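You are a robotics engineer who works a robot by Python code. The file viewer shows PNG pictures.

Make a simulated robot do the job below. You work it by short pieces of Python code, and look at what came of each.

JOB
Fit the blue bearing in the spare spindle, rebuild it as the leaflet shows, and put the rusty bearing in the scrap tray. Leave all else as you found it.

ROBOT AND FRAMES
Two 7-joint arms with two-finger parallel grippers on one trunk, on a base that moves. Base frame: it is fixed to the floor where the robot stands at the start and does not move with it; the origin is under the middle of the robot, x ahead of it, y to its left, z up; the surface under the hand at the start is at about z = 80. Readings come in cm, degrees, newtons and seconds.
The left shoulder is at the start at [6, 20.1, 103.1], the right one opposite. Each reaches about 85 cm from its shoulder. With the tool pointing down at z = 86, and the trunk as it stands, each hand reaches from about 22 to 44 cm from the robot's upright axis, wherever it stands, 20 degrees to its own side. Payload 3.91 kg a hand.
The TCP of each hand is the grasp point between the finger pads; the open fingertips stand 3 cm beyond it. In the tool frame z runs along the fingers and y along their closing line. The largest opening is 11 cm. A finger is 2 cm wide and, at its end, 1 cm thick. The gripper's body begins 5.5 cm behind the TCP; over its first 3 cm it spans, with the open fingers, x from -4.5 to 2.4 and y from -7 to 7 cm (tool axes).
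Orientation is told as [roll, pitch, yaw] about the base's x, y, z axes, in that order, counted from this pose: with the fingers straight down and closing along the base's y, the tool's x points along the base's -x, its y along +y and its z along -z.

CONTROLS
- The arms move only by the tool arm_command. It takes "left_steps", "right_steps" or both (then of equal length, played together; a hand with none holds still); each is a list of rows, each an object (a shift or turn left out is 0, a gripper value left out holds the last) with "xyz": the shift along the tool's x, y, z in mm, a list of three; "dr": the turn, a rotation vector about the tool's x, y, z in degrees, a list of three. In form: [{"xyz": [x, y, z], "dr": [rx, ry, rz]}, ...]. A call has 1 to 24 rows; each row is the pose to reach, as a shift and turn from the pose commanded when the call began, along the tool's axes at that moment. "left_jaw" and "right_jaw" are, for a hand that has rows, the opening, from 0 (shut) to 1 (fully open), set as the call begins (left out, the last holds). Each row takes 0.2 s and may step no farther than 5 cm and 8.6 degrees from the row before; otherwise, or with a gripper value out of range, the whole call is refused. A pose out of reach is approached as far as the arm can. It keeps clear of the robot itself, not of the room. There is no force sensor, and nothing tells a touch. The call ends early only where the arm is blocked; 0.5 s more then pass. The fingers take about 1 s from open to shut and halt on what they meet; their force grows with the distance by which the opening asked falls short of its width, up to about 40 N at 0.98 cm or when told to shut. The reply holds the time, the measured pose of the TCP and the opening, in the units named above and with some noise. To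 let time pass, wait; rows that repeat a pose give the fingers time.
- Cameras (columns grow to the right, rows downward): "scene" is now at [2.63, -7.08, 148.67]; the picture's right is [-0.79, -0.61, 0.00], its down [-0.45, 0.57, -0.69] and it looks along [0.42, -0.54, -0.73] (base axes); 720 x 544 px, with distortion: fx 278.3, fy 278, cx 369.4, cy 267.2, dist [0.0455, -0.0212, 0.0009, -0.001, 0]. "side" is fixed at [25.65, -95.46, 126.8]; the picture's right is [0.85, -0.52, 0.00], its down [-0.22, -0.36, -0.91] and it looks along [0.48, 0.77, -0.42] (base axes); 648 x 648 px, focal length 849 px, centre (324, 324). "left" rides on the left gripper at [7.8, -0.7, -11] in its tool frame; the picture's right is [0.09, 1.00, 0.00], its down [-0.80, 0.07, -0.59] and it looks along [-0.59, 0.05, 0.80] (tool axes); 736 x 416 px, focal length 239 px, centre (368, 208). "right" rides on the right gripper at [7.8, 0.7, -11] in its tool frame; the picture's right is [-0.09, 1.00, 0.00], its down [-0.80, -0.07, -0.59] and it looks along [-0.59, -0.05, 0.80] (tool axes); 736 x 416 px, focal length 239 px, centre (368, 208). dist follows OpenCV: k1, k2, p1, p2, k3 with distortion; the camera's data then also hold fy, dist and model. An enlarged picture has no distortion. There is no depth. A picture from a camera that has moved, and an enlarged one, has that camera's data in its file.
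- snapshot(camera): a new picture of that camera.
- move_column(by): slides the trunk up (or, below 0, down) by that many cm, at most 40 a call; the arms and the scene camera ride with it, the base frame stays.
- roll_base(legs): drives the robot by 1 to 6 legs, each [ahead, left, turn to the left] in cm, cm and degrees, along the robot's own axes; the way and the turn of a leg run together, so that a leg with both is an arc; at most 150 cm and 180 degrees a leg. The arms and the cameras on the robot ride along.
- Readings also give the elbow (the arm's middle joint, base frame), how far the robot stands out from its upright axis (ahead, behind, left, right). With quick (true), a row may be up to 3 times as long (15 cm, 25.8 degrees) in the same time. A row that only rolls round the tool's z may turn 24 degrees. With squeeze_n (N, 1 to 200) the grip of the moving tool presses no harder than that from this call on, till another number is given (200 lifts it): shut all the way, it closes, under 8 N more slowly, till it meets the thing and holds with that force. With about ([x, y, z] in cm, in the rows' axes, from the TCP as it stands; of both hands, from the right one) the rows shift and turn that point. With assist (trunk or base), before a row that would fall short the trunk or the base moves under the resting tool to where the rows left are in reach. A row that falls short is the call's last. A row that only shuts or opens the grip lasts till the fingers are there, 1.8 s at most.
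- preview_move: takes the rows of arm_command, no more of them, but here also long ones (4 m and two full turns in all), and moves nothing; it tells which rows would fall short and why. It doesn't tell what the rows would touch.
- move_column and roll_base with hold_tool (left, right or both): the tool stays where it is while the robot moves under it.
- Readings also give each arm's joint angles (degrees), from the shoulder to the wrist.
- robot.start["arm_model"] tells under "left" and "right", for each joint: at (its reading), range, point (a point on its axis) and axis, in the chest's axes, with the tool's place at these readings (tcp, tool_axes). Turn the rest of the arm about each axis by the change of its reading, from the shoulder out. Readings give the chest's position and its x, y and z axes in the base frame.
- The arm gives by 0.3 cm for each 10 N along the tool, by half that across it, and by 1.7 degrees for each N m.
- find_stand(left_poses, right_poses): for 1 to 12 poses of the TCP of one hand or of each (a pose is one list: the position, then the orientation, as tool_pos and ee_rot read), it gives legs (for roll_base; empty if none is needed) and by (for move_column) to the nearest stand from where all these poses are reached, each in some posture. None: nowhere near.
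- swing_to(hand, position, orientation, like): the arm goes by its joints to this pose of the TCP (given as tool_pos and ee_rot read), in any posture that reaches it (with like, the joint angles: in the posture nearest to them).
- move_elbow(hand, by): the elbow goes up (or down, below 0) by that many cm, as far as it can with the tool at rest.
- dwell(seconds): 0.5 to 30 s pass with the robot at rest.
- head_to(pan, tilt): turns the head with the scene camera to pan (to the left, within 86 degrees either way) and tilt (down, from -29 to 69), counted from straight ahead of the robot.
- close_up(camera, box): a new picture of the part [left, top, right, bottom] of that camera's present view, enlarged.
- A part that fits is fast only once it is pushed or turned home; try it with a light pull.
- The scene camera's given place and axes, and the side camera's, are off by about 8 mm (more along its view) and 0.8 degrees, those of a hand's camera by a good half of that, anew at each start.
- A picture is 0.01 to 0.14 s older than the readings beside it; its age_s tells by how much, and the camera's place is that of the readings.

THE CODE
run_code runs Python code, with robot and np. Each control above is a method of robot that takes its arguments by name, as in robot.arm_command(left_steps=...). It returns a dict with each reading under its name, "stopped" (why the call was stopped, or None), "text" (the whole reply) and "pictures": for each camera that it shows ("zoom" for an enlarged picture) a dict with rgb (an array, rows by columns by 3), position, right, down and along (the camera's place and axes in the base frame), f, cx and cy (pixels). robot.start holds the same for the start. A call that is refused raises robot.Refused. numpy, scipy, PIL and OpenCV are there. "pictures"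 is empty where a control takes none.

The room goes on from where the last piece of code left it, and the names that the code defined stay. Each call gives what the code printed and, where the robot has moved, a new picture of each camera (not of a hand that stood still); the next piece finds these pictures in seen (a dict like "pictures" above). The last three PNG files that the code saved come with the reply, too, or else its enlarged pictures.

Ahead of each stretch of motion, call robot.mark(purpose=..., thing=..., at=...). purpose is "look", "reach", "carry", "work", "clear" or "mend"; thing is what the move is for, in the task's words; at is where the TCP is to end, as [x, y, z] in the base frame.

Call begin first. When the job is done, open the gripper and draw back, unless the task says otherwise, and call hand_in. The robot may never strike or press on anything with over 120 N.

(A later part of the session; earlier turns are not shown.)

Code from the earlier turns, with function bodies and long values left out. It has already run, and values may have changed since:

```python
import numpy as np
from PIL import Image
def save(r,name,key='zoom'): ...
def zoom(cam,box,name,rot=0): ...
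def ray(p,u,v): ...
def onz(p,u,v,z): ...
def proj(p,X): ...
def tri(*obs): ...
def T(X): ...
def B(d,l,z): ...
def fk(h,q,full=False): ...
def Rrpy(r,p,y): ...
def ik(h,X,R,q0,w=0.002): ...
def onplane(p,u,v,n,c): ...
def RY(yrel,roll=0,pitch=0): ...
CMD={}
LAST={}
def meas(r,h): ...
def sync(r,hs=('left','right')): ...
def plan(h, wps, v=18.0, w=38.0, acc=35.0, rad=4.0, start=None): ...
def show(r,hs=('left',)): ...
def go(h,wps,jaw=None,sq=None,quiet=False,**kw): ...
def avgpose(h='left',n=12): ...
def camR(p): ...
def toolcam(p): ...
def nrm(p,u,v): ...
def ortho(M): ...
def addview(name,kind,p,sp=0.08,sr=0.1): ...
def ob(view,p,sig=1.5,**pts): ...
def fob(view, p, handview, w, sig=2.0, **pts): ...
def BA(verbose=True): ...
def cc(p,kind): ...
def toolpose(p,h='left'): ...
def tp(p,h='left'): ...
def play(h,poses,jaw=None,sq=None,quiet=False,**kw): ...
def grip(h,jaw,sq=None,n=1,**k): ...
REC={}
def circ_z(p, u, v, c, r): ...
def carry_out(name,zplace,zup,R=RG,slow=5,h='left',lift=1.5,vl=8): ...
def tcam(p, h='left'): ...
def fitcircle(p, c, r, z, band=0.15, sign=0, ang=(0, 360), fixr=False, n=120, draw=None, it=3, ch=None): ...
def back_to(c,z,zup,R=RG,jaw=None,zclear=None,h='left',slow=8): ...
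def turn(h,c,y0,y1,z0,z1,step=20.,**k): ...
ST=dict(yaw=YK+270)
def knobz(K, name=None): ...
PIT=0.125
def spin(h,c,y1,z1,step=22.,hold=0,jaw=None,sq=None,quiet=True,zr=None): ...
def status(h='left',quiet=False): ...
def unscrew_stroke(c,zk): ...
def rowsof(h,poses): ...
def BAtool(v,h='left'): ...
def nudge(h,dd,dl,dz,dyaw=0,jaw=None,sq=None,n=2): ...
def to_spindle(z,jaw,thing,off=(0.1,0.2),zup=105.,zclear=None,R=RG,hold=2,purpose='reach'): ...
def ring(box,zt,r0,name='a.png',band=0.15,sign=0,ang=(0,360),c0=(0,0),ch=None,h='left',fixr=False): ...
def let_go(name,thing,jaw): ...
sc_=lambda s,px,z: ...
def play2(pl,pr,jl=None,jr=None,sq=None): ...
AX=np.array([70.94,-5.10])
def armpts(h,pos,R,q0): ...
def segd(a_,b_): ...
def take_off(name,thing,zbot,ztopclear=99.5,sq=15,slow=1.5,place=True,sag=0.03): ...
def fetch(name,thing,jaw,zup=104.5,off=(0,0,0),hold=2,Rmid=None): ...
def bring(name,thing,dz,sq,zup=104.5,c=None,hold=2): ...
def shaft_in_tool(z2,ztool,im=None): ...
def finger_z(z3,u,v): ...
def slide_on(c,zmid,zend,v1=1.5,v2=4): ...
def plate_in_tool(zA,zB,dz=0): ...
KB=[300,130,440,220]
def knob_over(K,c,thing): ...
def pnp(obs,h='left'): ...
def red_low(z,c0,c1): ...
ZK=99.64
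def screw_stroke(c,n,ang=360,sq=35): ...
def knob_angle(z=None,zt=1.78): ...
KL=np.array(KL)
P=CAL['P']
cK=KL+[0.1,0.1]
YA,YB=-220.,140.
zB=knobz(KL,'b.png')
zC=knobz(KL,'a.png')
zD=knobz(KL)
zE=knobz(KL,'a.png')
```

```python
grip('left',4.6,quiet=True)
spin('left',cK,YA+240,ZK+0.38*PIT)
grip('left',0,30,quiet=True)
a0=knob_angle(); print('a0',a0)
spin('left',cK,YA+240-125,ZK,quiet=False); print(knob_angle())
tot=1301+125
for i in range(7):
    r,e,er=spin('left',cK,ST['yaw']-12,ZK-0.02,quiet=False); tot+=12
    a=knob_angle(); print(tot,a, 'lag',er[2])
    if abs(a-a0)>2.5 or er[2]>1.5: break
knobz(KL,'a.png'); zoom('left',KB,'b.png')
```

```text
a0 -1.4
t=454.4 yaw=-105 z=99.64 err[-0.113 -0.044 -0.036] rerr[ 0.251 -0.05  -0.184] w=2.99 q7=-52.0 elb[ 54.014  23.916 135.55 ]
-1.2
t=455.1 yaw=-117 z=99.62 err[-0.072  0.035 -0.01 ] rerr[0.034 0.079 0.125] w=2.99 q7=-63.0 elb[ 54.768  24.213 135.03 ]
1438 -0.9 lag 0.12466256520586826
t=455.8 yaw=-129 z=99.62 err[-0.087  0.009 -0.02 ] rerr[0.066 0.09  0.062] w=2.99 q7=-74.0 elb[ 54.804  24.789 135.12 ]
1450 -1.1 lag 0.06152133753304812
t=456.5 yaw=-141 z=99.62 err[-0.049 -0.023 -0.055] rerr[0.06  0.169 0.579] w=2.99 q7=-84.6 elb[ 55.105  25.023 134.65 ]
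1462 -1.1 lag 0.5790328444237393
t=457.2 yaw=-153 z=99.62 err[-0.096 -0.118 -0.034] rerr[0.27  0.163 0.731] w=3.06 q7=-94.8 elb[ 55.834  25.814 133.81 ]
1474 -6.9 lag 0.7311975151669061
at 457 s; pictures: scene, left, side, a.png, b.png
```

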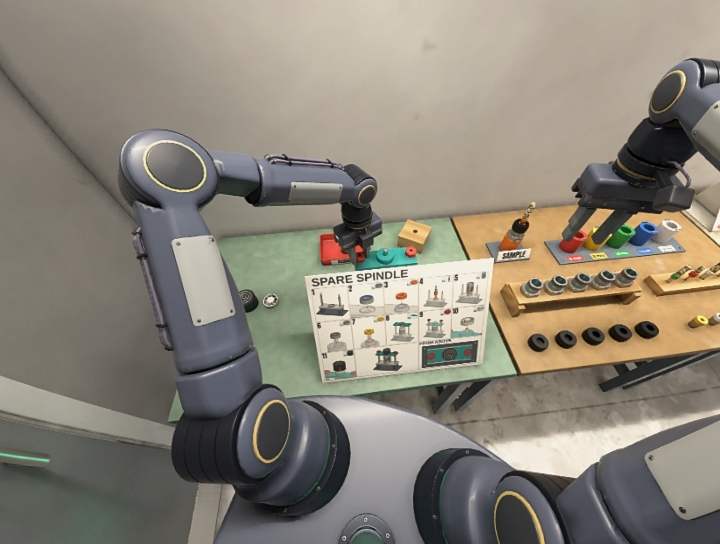

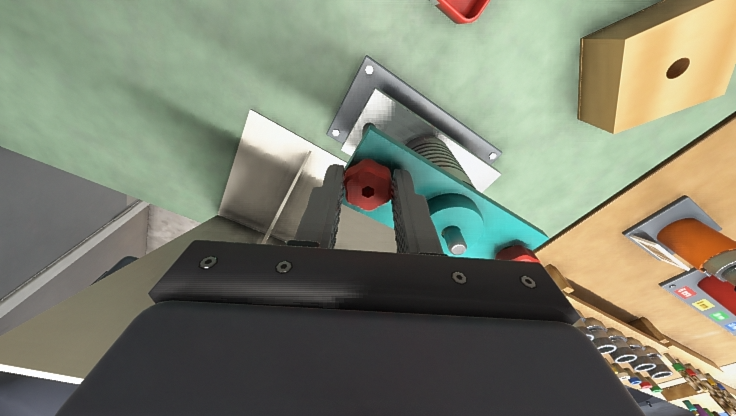

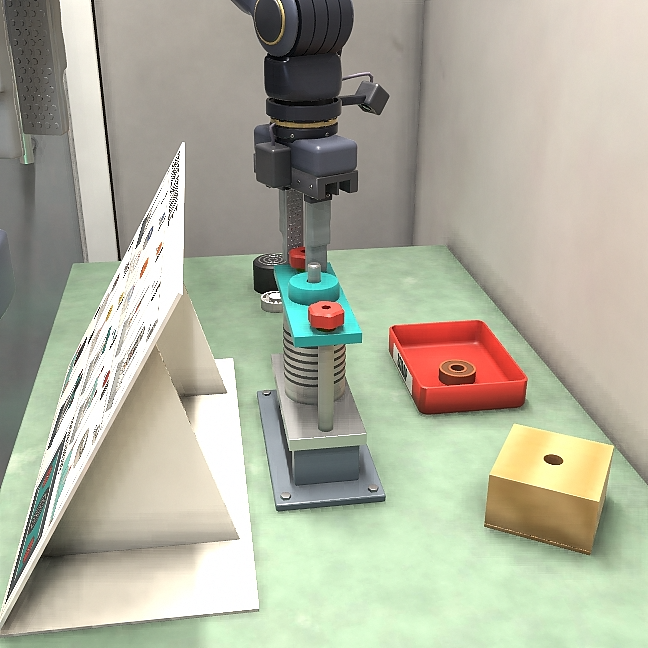

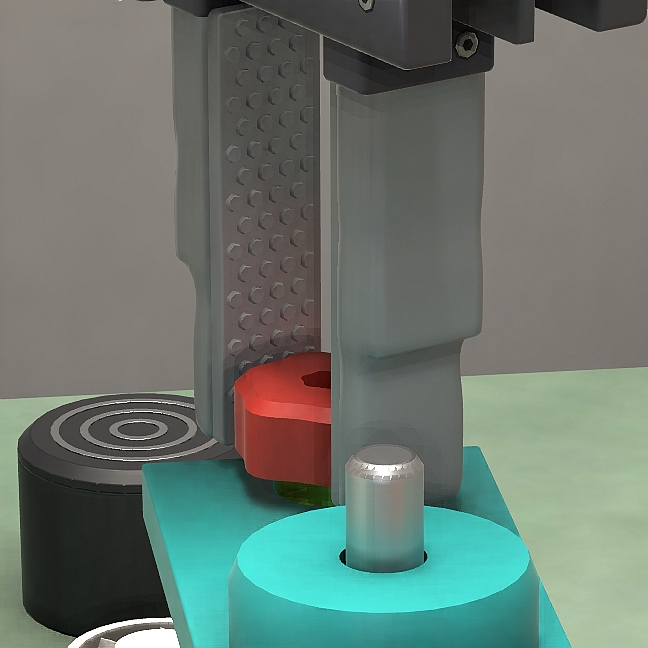

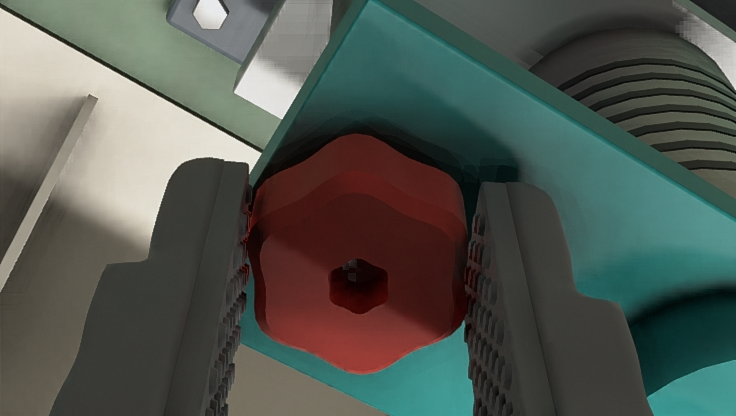

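```python
robot.mark(purpose='clear',thing='left red knob',at=list(B(*cK,104.5)))
grip('left',4.8,quiet=True)
P1,R1=REC['fan']['put']; s=T(P1); print(s)
p=T(CMD['left'][0])
robot.mark(purpose='reach',thing='fan',at=list(P1))
ps=plan('left',[(B(p[0],p[1],104),None),(B(p[0]-0.2,9,104.5),RY(-135)),(B(s[0],s[1],s[2]+11),R1),(B(s[0],s[1],s[2]+1.5),R1),(B(*s),R1,6)],rad=2.5)
print(len(ps))
r=play('left',ps+[ps[-1]]*2,jaw=5.8)
zoom('left',[290,130,450,220],'a.png')
print(REC['fan'].keys())
for k,v in REC['fan'].items():
    if isinstance(v,dict) and 'rgb' in v: Image.fromarray(v['rgb']).save('b.png'); print(k)
zoom('side',[240,220,410,390],'c.png')
```

```text
[70.  30.  83.2]
17
left t=461.9 cmd[70.  30.  83.2] cam[69.922 29.908 82.94 ] err[-0.078 -0.092 -0.26 ] rerr[0.199 0.202 0.058] w=5.76 elb[ 54.572  35.898 130.21 ] q=[39.8, 42.8, 7.2, 101.2, -43.6, 31.8, -66.8] cz=112.0
dict_keys(['pick', 'cam', 'w', 'hold', 'put', 'pic'])
hold
pic
at 462 s; pictures: scene, left, side, a.png, b.png, c.png
```

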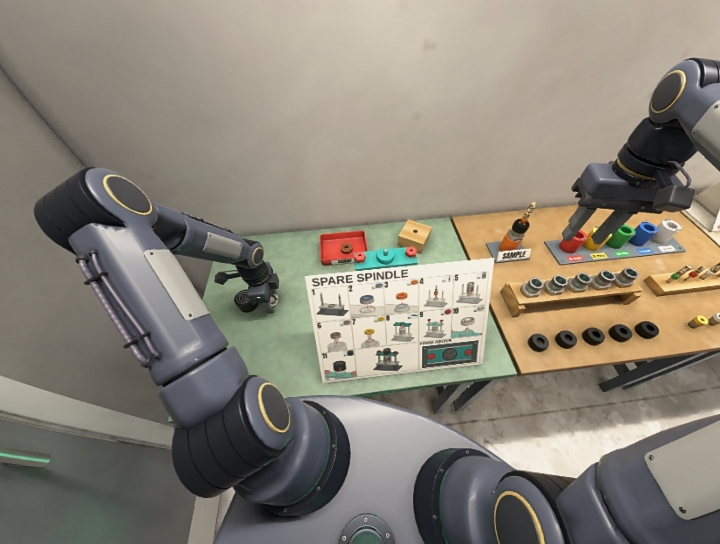

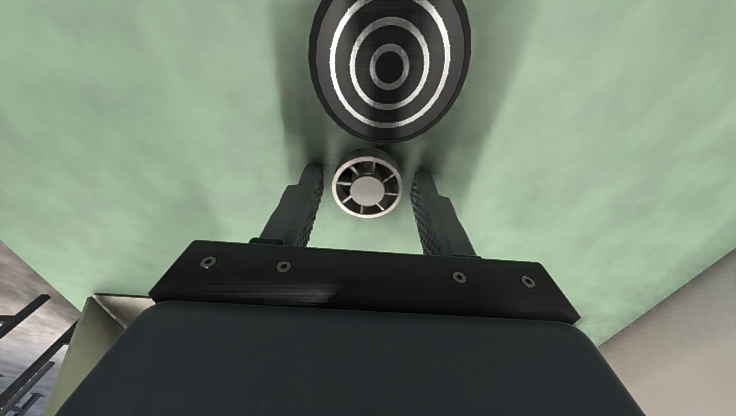

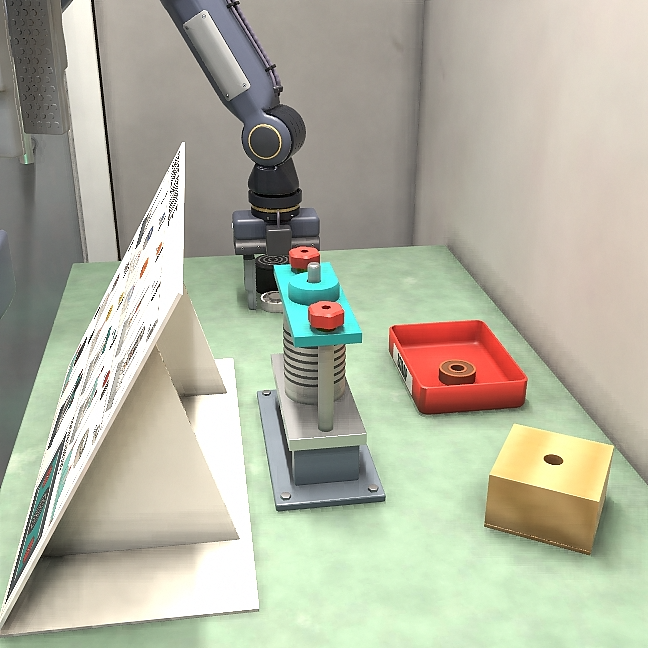

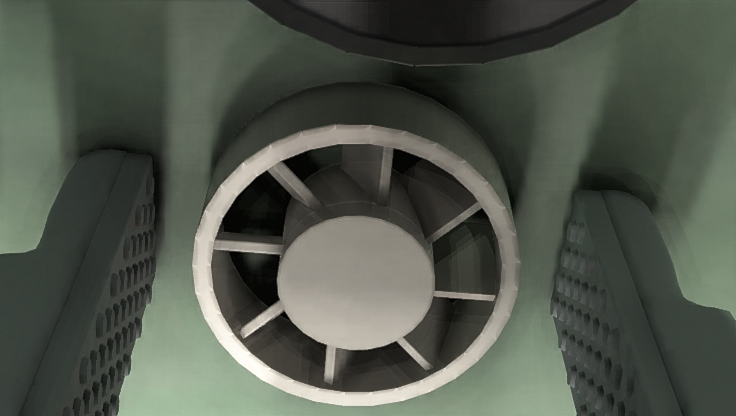

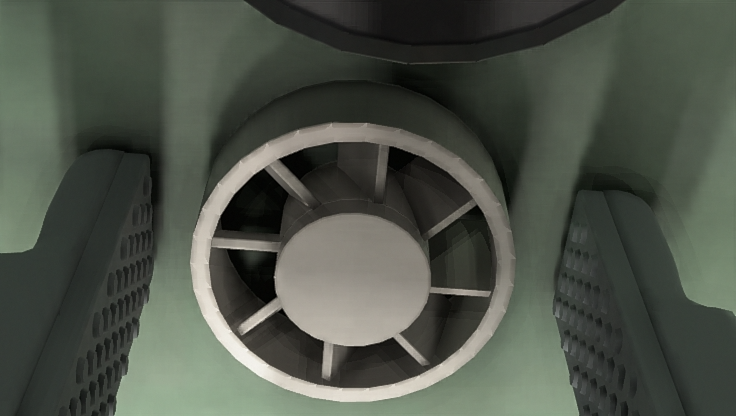

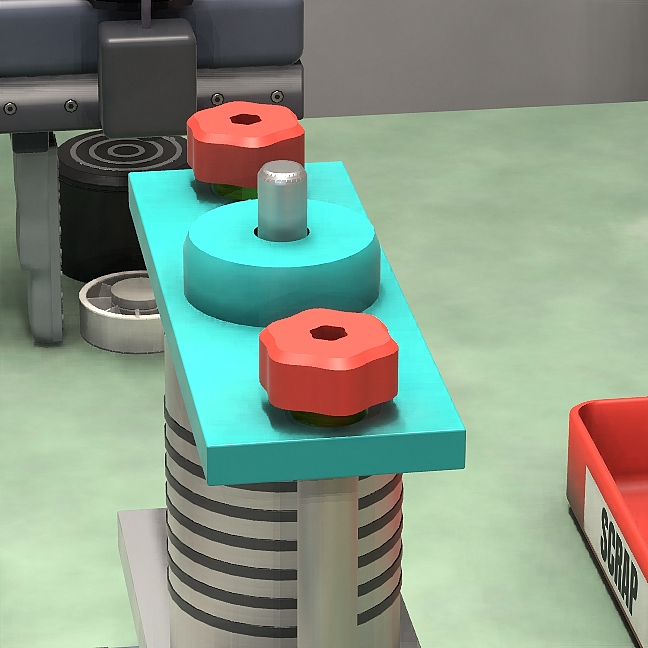

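```python
r=bring('fan','fan',1.7,15,zup=106,c=(71.04,-4.97))
zf=zoom('left',[290,130,450,220],'a.png')
Image.fromarray(REC['fan']['hold']['rgb']).save('b.png')
zs=zoom('side',[275,225,355,305],'c.png')
print(REC['fan']['cam'], T(REC['fan']['cam'][0]) if isinstance(REC['fan']['cam'],tuple) else None)
```

```text
left t=464.1 cmd[70.  30.  83.2] cam[69.789 29.763 83.013] err[-0.211 -0.237 -0.187] rerr[-0.014 -0.05   0.071] w=4.35 elb[ 54.7    35.955 130.28 ] q=[39.9, 42.8, 7.2, 101.3, -43.6, 31.6, -66.9] cz=112.0
left t=468.3 cmd[ 71.04  -4.97 102.9 ] cam[ 70.986  -5.158 102.799] err[-0.054 -0.188 -0.101] rerr[-0.068  0.022  0.206] w=4.35 elb[ 54.862  19.219 135.16 ] q=[-3.4, 44.7, 20.8, 81.2, -36.2, 68.0, -31.6] cz=112.02
(array([ 62.683, -33.675, 101.168]), array([[ 0.392,  0.92 , -0.002],
       [ 0.92 , -0.392, -0.   ],
       [-0.001, -0.002, -1.   ]])) [ 70.987  -4.896 101.168]
at 468 s; pictures: scene, left, side, a.png, b.png, c.png
```

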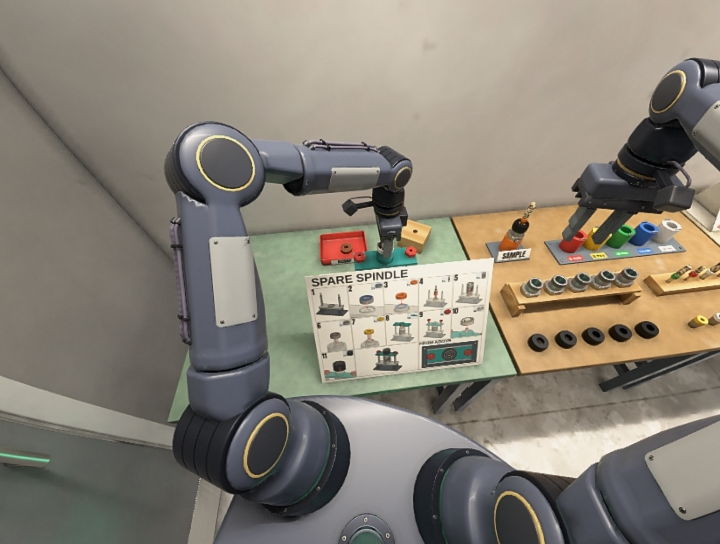

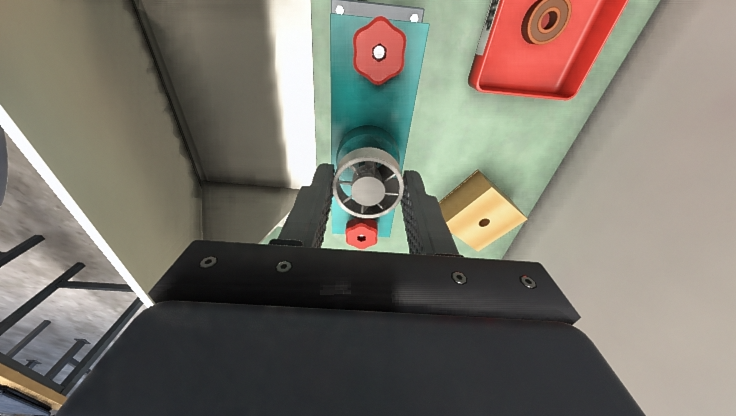

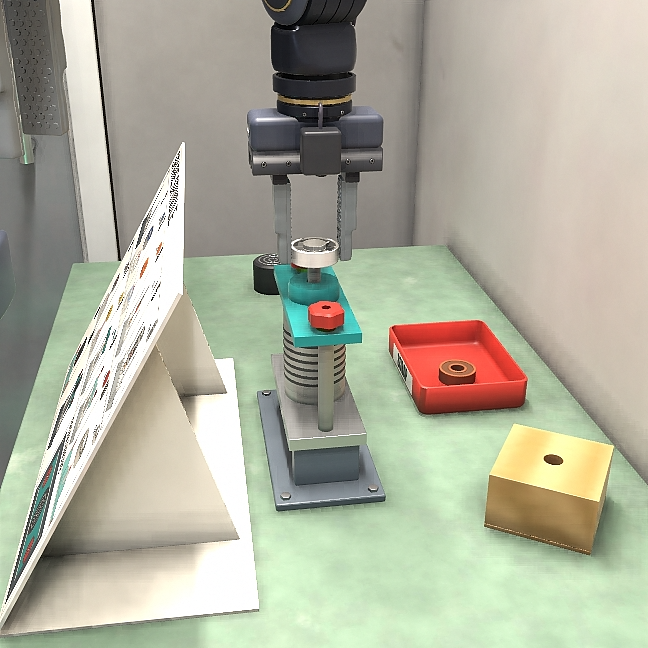

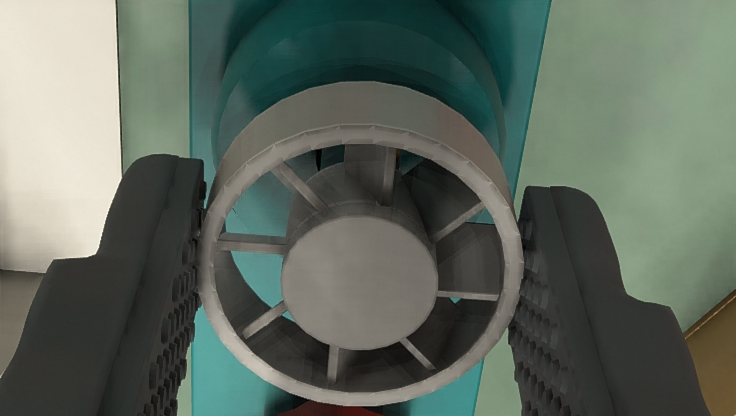

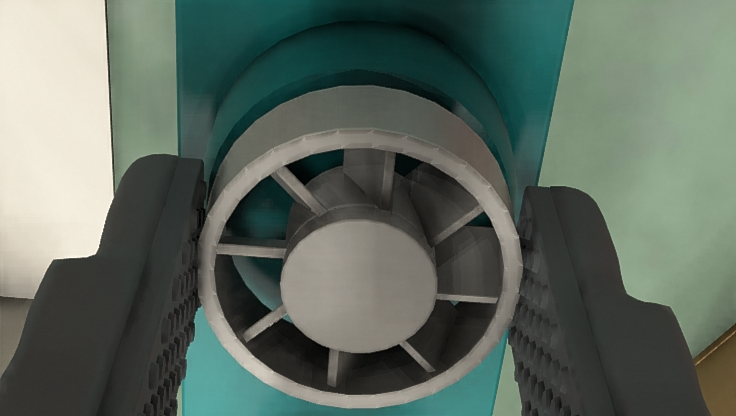

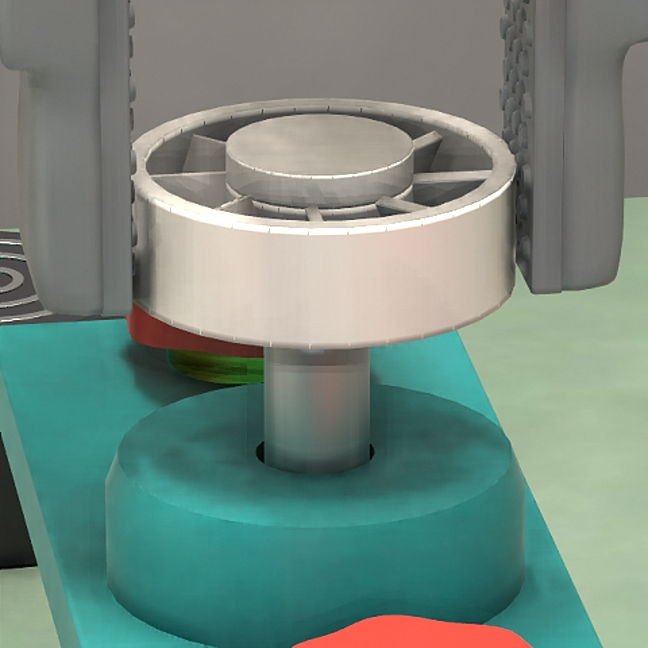

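```python
c_=cc(zs,'side')
for nm,Pt in [('shaft98.5',B(*AX,98.5)),('axis 101.1',B(*AX,101.1)),('axis 101.3',B(*AX,101.3)),('+0.1d',B(AX[0]+0.1,AX[1],101.3)),('+0.1l',B(AX[0],AX[1]+0.1,101.3))]:
    print(nm,proj(c_,Pt))
z1=zoom('left',[300,0,460,90],'a.png')
z2=zoom('left',[306,190,430,260],'b.png')
z3=zoom('left',[440,160,560,260],'c.png')
```

```text
shaft98.5 [318.616 377.177]
axis 101.1 [317.849 159.477]
axis 101.3 [317.789 142.473]
+0.1d [326.704 142.1  ]
+0.1l [316.724 139.511]
at 468 s; pictures: a.png, b.png, c.png
```

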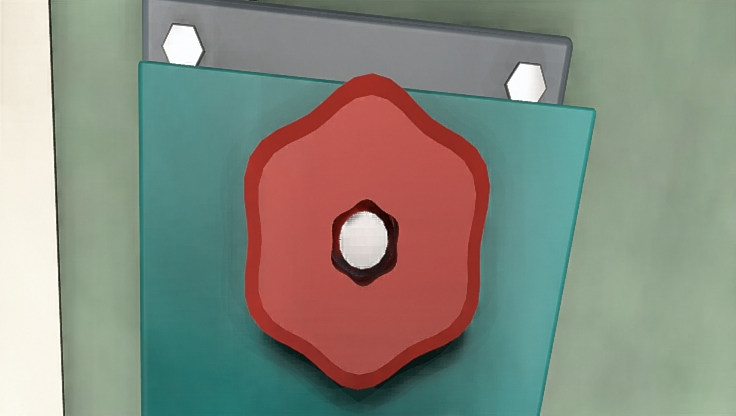

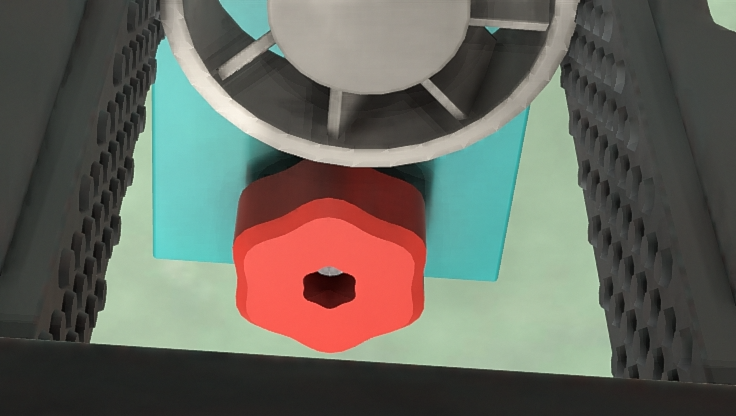

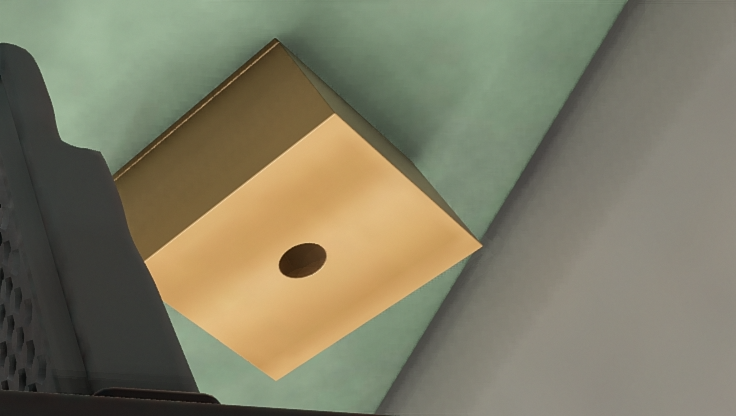

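```python
obs=[(z1,P['boltFL'],np.array([183,47.]),1.5),(z1,P['boltFR'],np.array([526,86.]),1.5),(z1,P['sL'],np.array([363.5,239.5]),1.),(z1,P['kL'],np.array([365,242.5]),1.5),(z2,P['kR'],np.array([329.5,289.5]),1.5),(z3,P['hole'],np.array([302.5,260.5]),3.)]
X,R=pnp(obs); print(T(X))
_,out=ring([290,130,450,220],[1.55,1.75],[1.04,1.94],'a.png')
for o,zt in zip(out,[1.55,1.75]): print(T(X+R@np.array([*o,zt])))
tc0=tcam(REC['fan']['hold'])
for zt,r0 in [(1.55,1.04),(1.75,1.94)]: print('orig',fitcircle(tc0,(0,0),r0,zt))
print(T(P['fanhub']),T(P['tip']))
```

```text
pnp res [-0.4  0.3 -0.3 -0.6  0.6  0.1 -0.2  0.2 -0.4 -0.6 -0.3  0.3] d [-0.004  0.037 -0.075  0.1    0.061 -0.044]
[ 70.967  -5.125 102.724]
ring z=1.55 c=[ 0.012 -0.001] r=1.051 res=0.003
ring z=1.75 c=[ 0.015 -0.001] r=1.955 res=0.004
[ 70.962  -5.114 101.174]
[ 70.961  -5.11  100.974]
orig (array([-0.04 , -0.003]), np.float64(1.0499216530979407), 0.0030001717109032766)
orig (array([-0.038, -0.001]), np.float64(1.9487623853365053), 0.0030749795535371938)
[70.935 -5.083 99.638] [70.941 -5.122 99.237]
at 468 s; pictures: a.png
```

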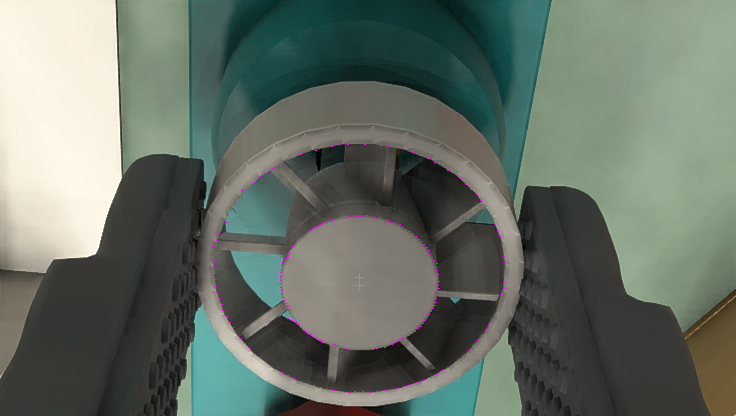

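```python
c2=(71.0,-4.96)
ok=slide_on(c2,102.0,101.15)
zs=zoom('side',[275,225,355,305],'b.png')
_,out=ring([290,130,450,220],[1.55,1.75],[1.04,1.94],'a.png')
c_=cc(zs,'side')
print(proj(c_,B(*AX,99.65)))
```

```text
left t=469.4 cmd[ 71.    -4.96 102.  ] cam[ 71.035  -4.944 101.837] err[ 0.035  0.016 -0.163] rerr[-0.143  0.186  0.104] w=4.35 elb[ 55.401  19.265 134.83 ] q=[-3.1, 45.2, 20.4, 81.8, -36.5, 66.8, -31.4] cz=112.02
left t=470.2 cmd[ 71.    -4.96 101.15] cam[ 70.964  -5.039 101.257] err[-0.036 -0.079  0.107] rerr[-0.044 -0.038  0.255] w=4.35 elb[ 55.381  19.114 134.69 ] q=[-3.1, 45.9, 20.1, 82.2, -36.9, 65.8, -31.1] cz=112.03
ring z=1.55 c=[ 0.012 -0.001] r=1.053 res=0.004
ring z=1.75 c=[0.015 0.   ] r=1.954 res=0.003
[318.279 281.646]
at 470 s; pictures: scene, left, side, b.png, a.png
```

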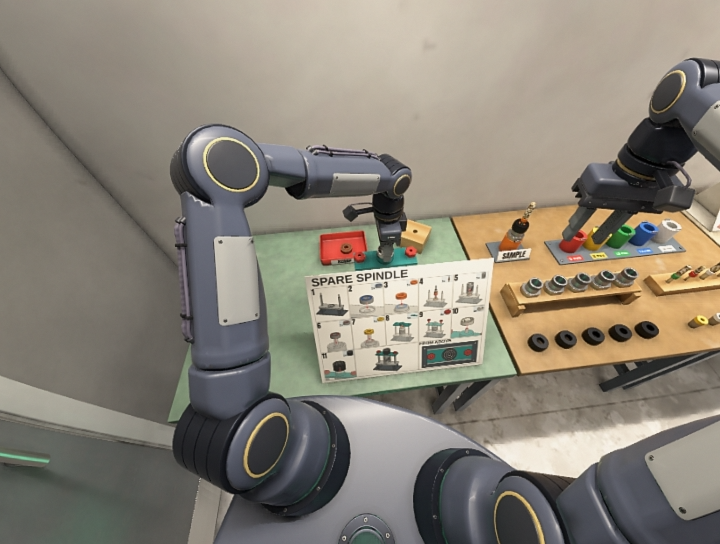

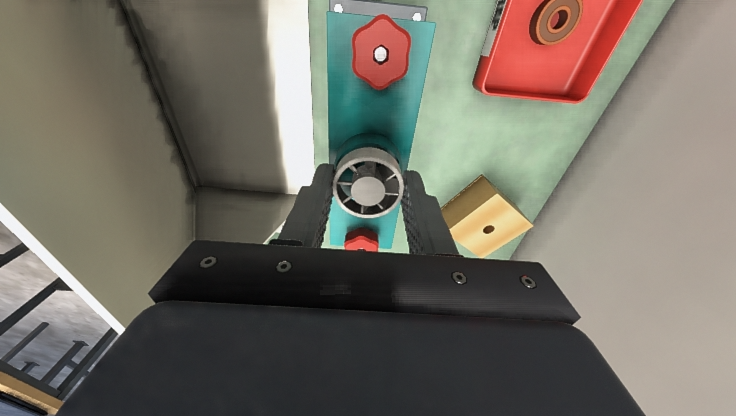

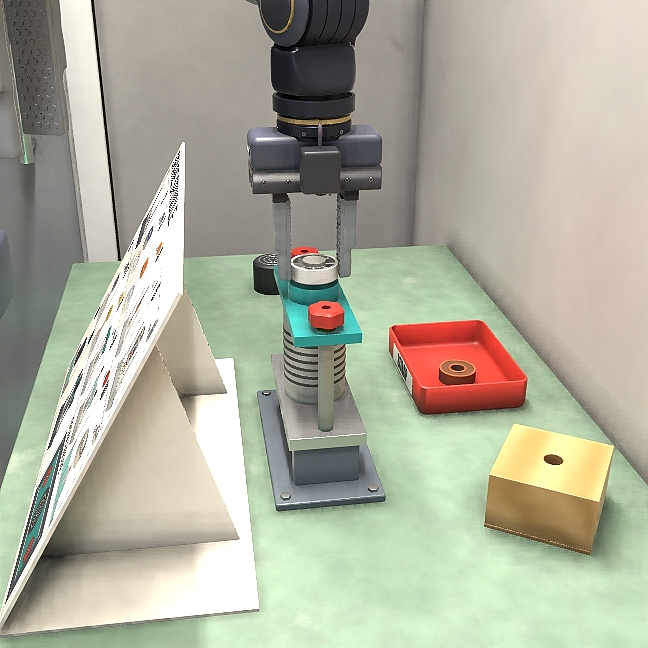

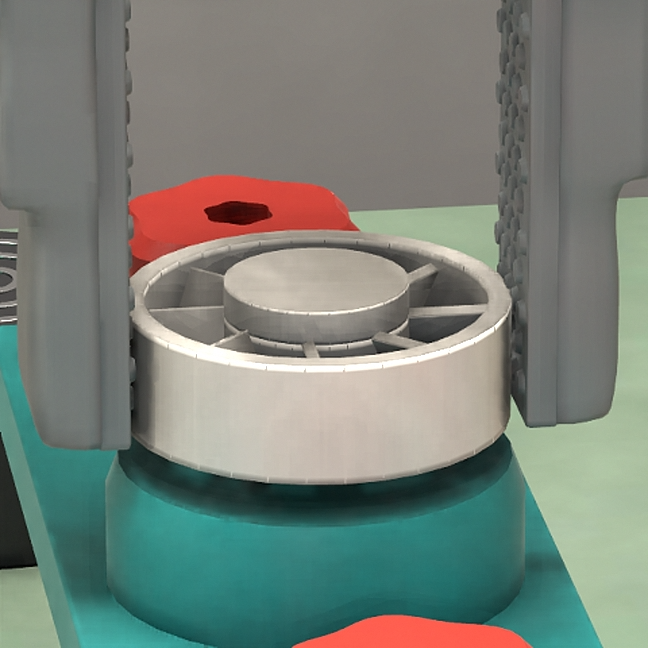

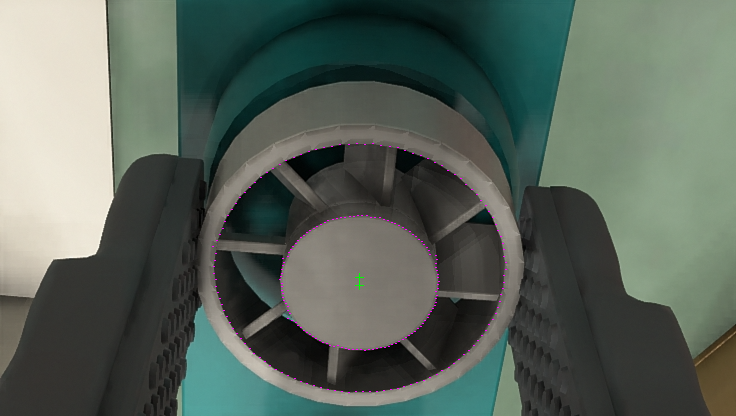

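```python
robot.mark(purpose='clear',thing='fan',at=list(B(*c2,105)))
grip('left',7.3,quiet=True)
r=fetch('cap','cap',7.3,zup=105)
print(REC['cap'].keys())
zc=zoom('left',[270,110,470,230],'a.png')
Image.fromarray(REC['cap'].get('pic',REC['cap'].get('hold'))['rgb']).save('b.png')
zs=zoom('side',[275,225,355,305],'c.png')
```

```text
left t=476.3 cmd[70.  37.  84.1] cam[70.033 36.868 83.936] err[ 0.033 -0.132 -0.164] rerr[-0.067  0.172  0.146] w=7.31 elb[ 52.138  38.858 130.32 ] q=[48.8, 40.6, 8.3, 96.9, -36.9, 34.3, -82.2] cz=112.02
dict_keys(['pick', 'cam', 'w', 'put', 'pic'])
at 476 s; pictures: scene, left, side, a.png, b.png, c.png
```

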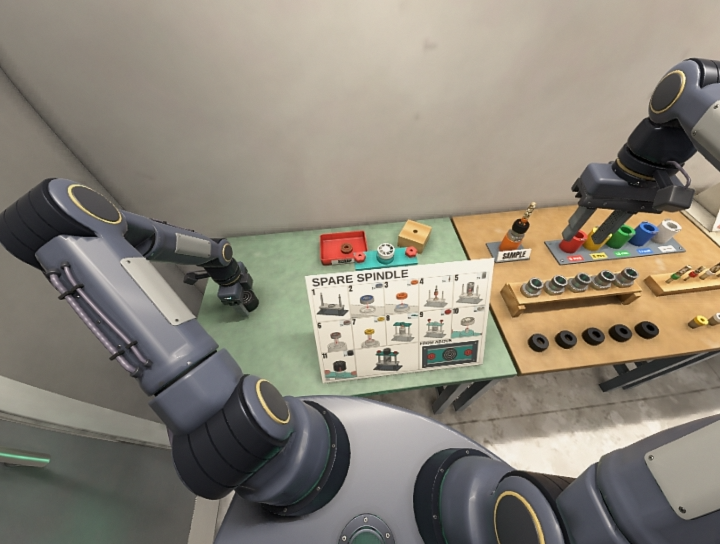

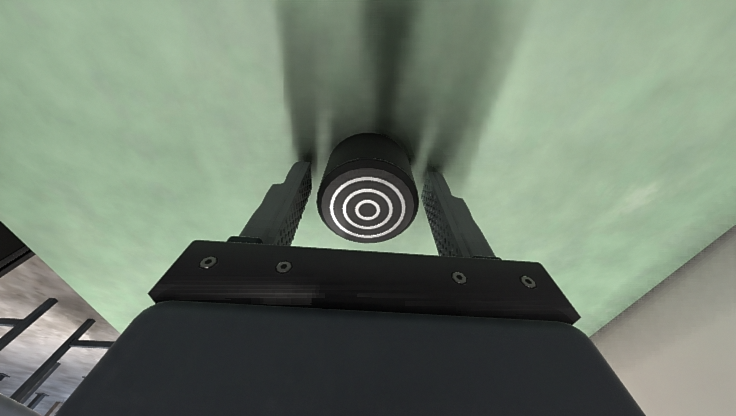

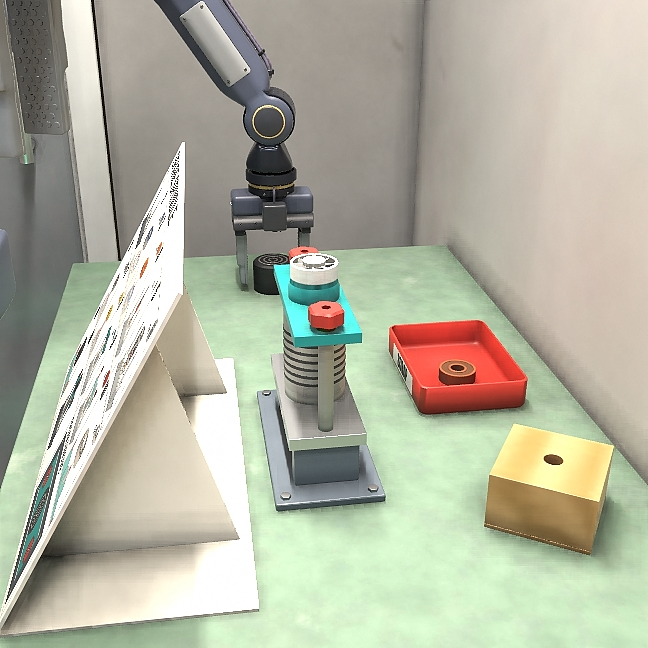

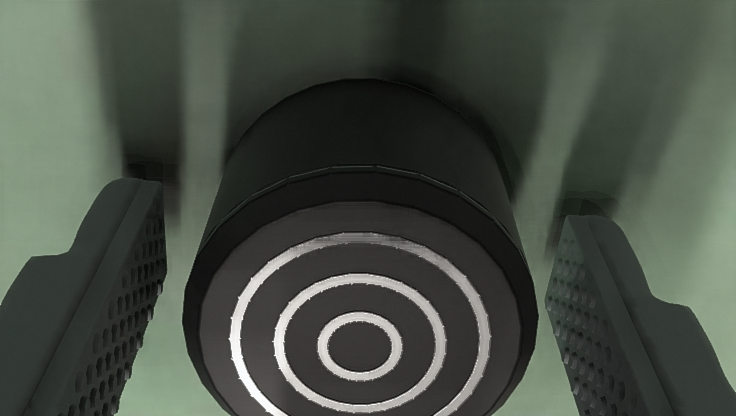

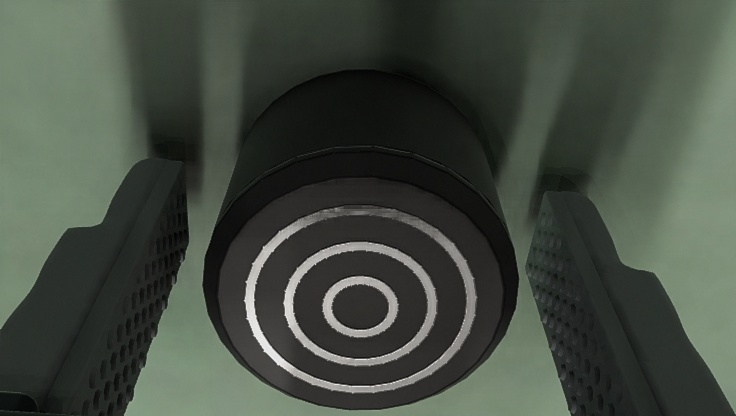

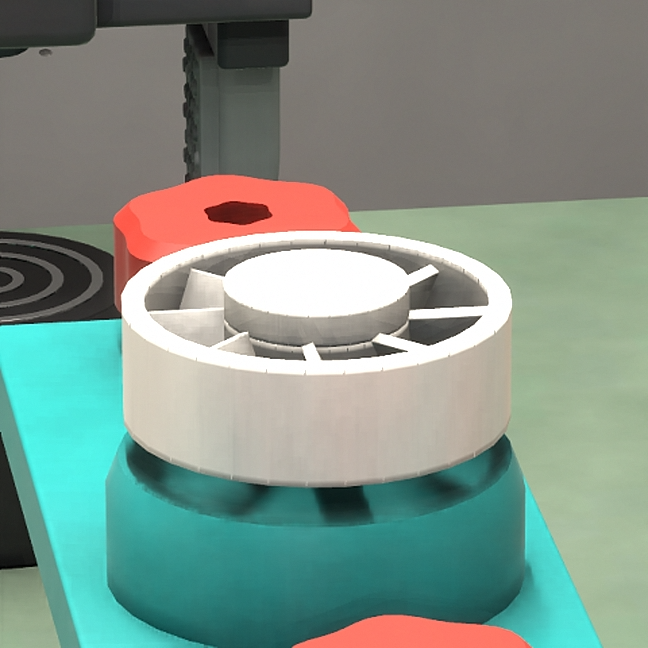

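```python
r=bring('cap','cap',4.2,20,zup=107,c=(71.0,-4.94))
zs=zoom('side',[268,200,368,300],'c.png')
zc,out=ring([290,150,450,250],[-0.25],[1.2],'a.png',band=0.08)
z1=zoom('left',[300,0,460,90],'b.png')
```

```text
left t=477.7 cmd[70.  37.  84.1] cam[69.914 37.023 84.036] err[-0.086  0.023 -0.064] rerr[-0.17  -0.209  0.198] w=5.78 elb[ 52.086  39.12  130.58 ] q=[49.0, 40.4, 8.4, 97.1, -36.9, 34.0, -82.4] cz=112.02
left t=482.8 cmd[ 71.    -4.94 104.4 ] cam[ 70.941  -5.103 104.261] err[-0.059 -0.163 -0.139] rerr[-0.195 -0.274  0.126] w=5.79 elb[ 54.991  19.541 135.72 ] q=[-3.7, 43.5, 21.5, 80.5, -35.9, 69.8, -31.8] cz=112.04
ring z=-0.25 c=[-0.024 -0.013] r=1.202 res=0.003
at 483 s; pictures: scene, left, side, c.png, a.png, b.png
```

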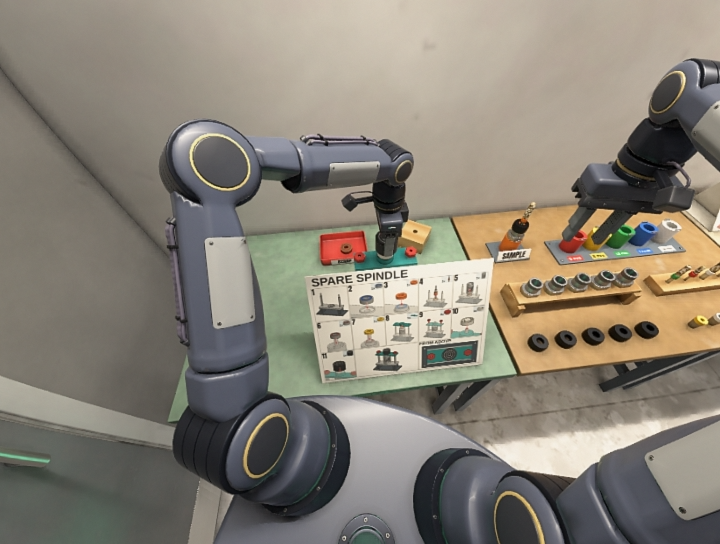

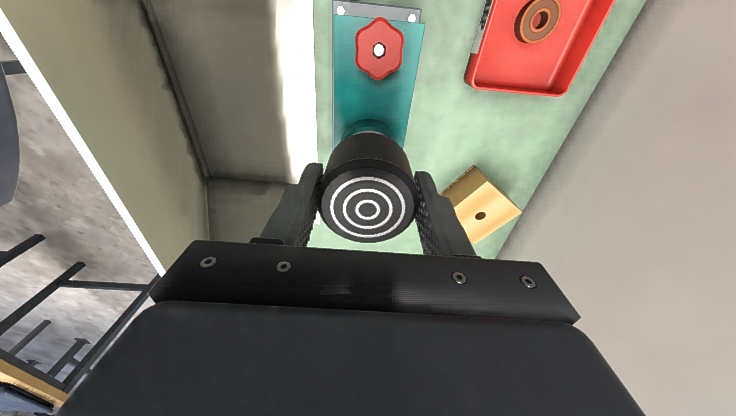

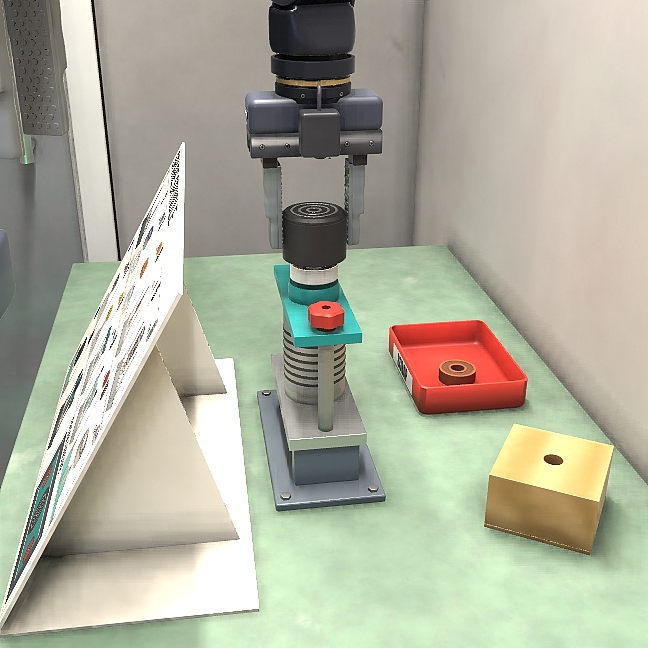

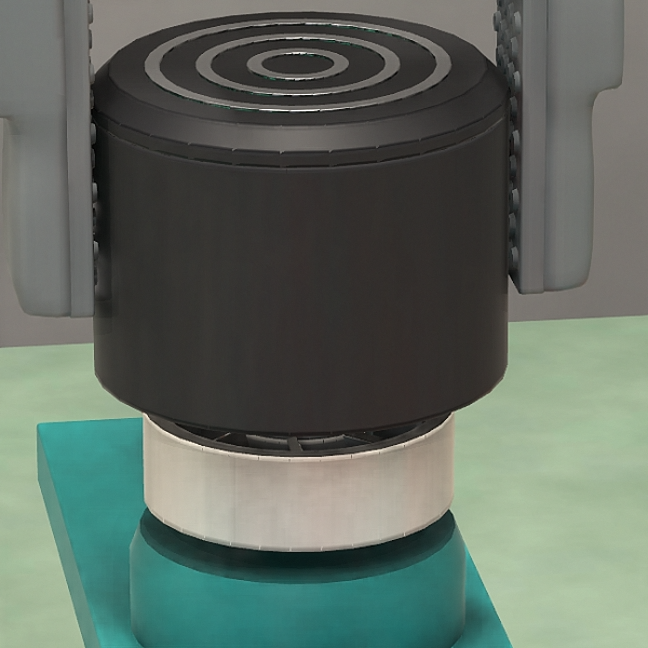

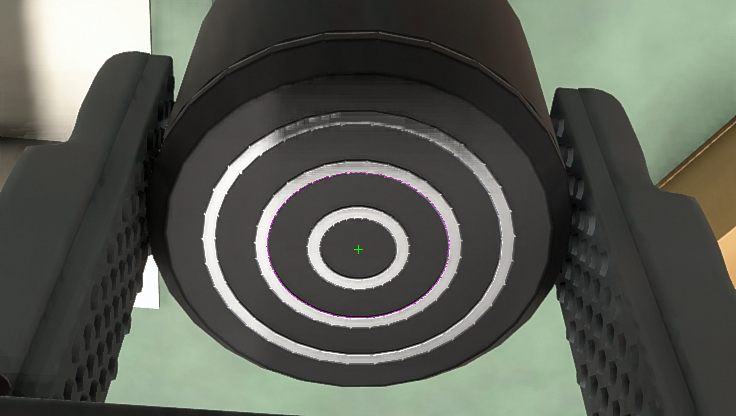

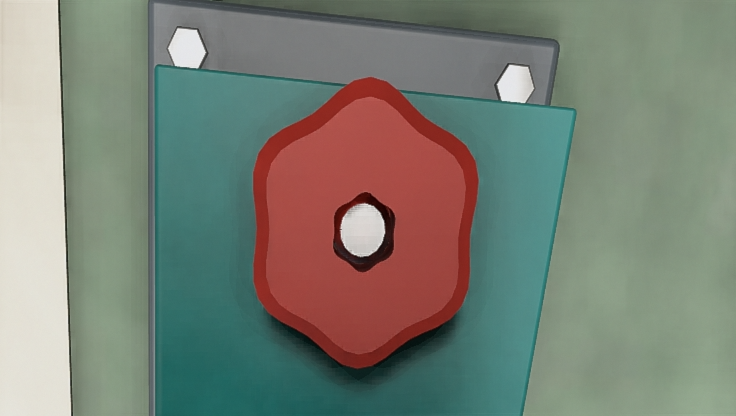

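```python
z3=zoom('left',[440,160,560,260],'c.png')
obs=[(z1,P['boltFL'],np.array([187.5,49.]),1.5),(z1,P['boltFR'],np.array([515,86.5]),1.5),(z1,P['sL'],np.array([362.5,230.]),1.),(z1,P['kL'],np.array([364,232.]),1.5)]
X,R=pnp(obs); print(T(X))
print('cap top',T(X+R@np.array([*out[0],-0.25])),'cap bottom',T(X+R@np.array([*out[0],4.08])))
c_=cc(zs,'side')
for nm,Pt in [('boss',B(*AX,97)),('cap bottom',B(*AX,100.4)),('cap top',B(*AX,104.5)),('+0.1d',B(AX[0]+0.1,AX[1],104.5))]:
    print(nm,proj(c_,Pt))
```

```text
pnp res [-0.4  0.  -0.4 -0.9  0.4  0.  -0.2  0.5] d [-0.043 -0.025  0.015  0.143  0.062  0.055]
[ 70.912  -5.144 104.276]
cap top [ 70.9    -5.168 104.526] cap bottom [ 70.912  -5.175 100.196]
boss [300.618 561.989]
cap bottom [299.826 336.934]
cap top [298.83   54.178]
+0.1d [306.09   53.909]
at 483 s; pictures: c.png
```

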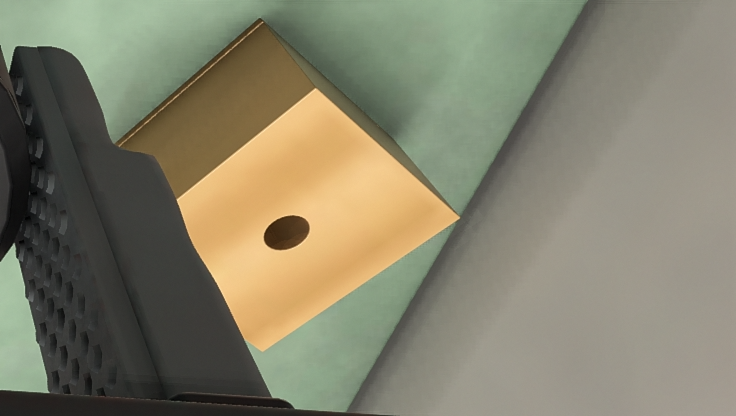

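```python
c3=(70.97,-4.86)
r=go('left',[(B(*c3,104.0),None,2),(B(*c3,102.0),None,4),(B(*c3,101.0),None,2)],v=4,rad=0.2)
X,_=meas(r,'left'); e=(X[2]+LAST['left'][0][2])/2-101.0; print('e',e)
if e<0.25:
    r=go('left',[(B(*c3,100.08),None)],v=2)
zs=zoom('side',[240,220,410,390],'c.png')
zc,out=ring([290,150,450,250],[-0.25],[1.2],'a.png',band=0.08)
zs2=zoom('side',[268,230,368,330],'b.png'); print(proj(cc(zs2,'side'),P['cap']))
```

```text
left t=484.6 cmd[ 70.97  -4.86 101.  ] cam[ 70.957  -4.928 100.817] err[-0.013 -0.068 -0.183] rerr[-0.028 -0.209  0.165] w=5.79 elb[ 55.489  19.458 134.74 ] q=[-2.9, 45.8, 20.1, 82.9, -37.3, 65.1, -30.7] cz=112.04
e -0.12646809715474205
left t=485.6 cmd[ 70.97  -4.86 100.08] cam[ 70.915  -4.852 100.367] err[-0.055  0.008  0.287] rerr[0.015 0.083 0.246] w=5.79 elb[ 55.353  19.079 134.47 ] q=[-2.7, 46.5, 19.9, 82.9, -37.5, 64.5, -30.8] cz=112.06
ring z=-0.25 c=[-0.025 -0.008] r=1.202 res=0.003
[299.927 142.281]
at 486 s; pictures: scene, left, side, c.png, a.png, b.png
```

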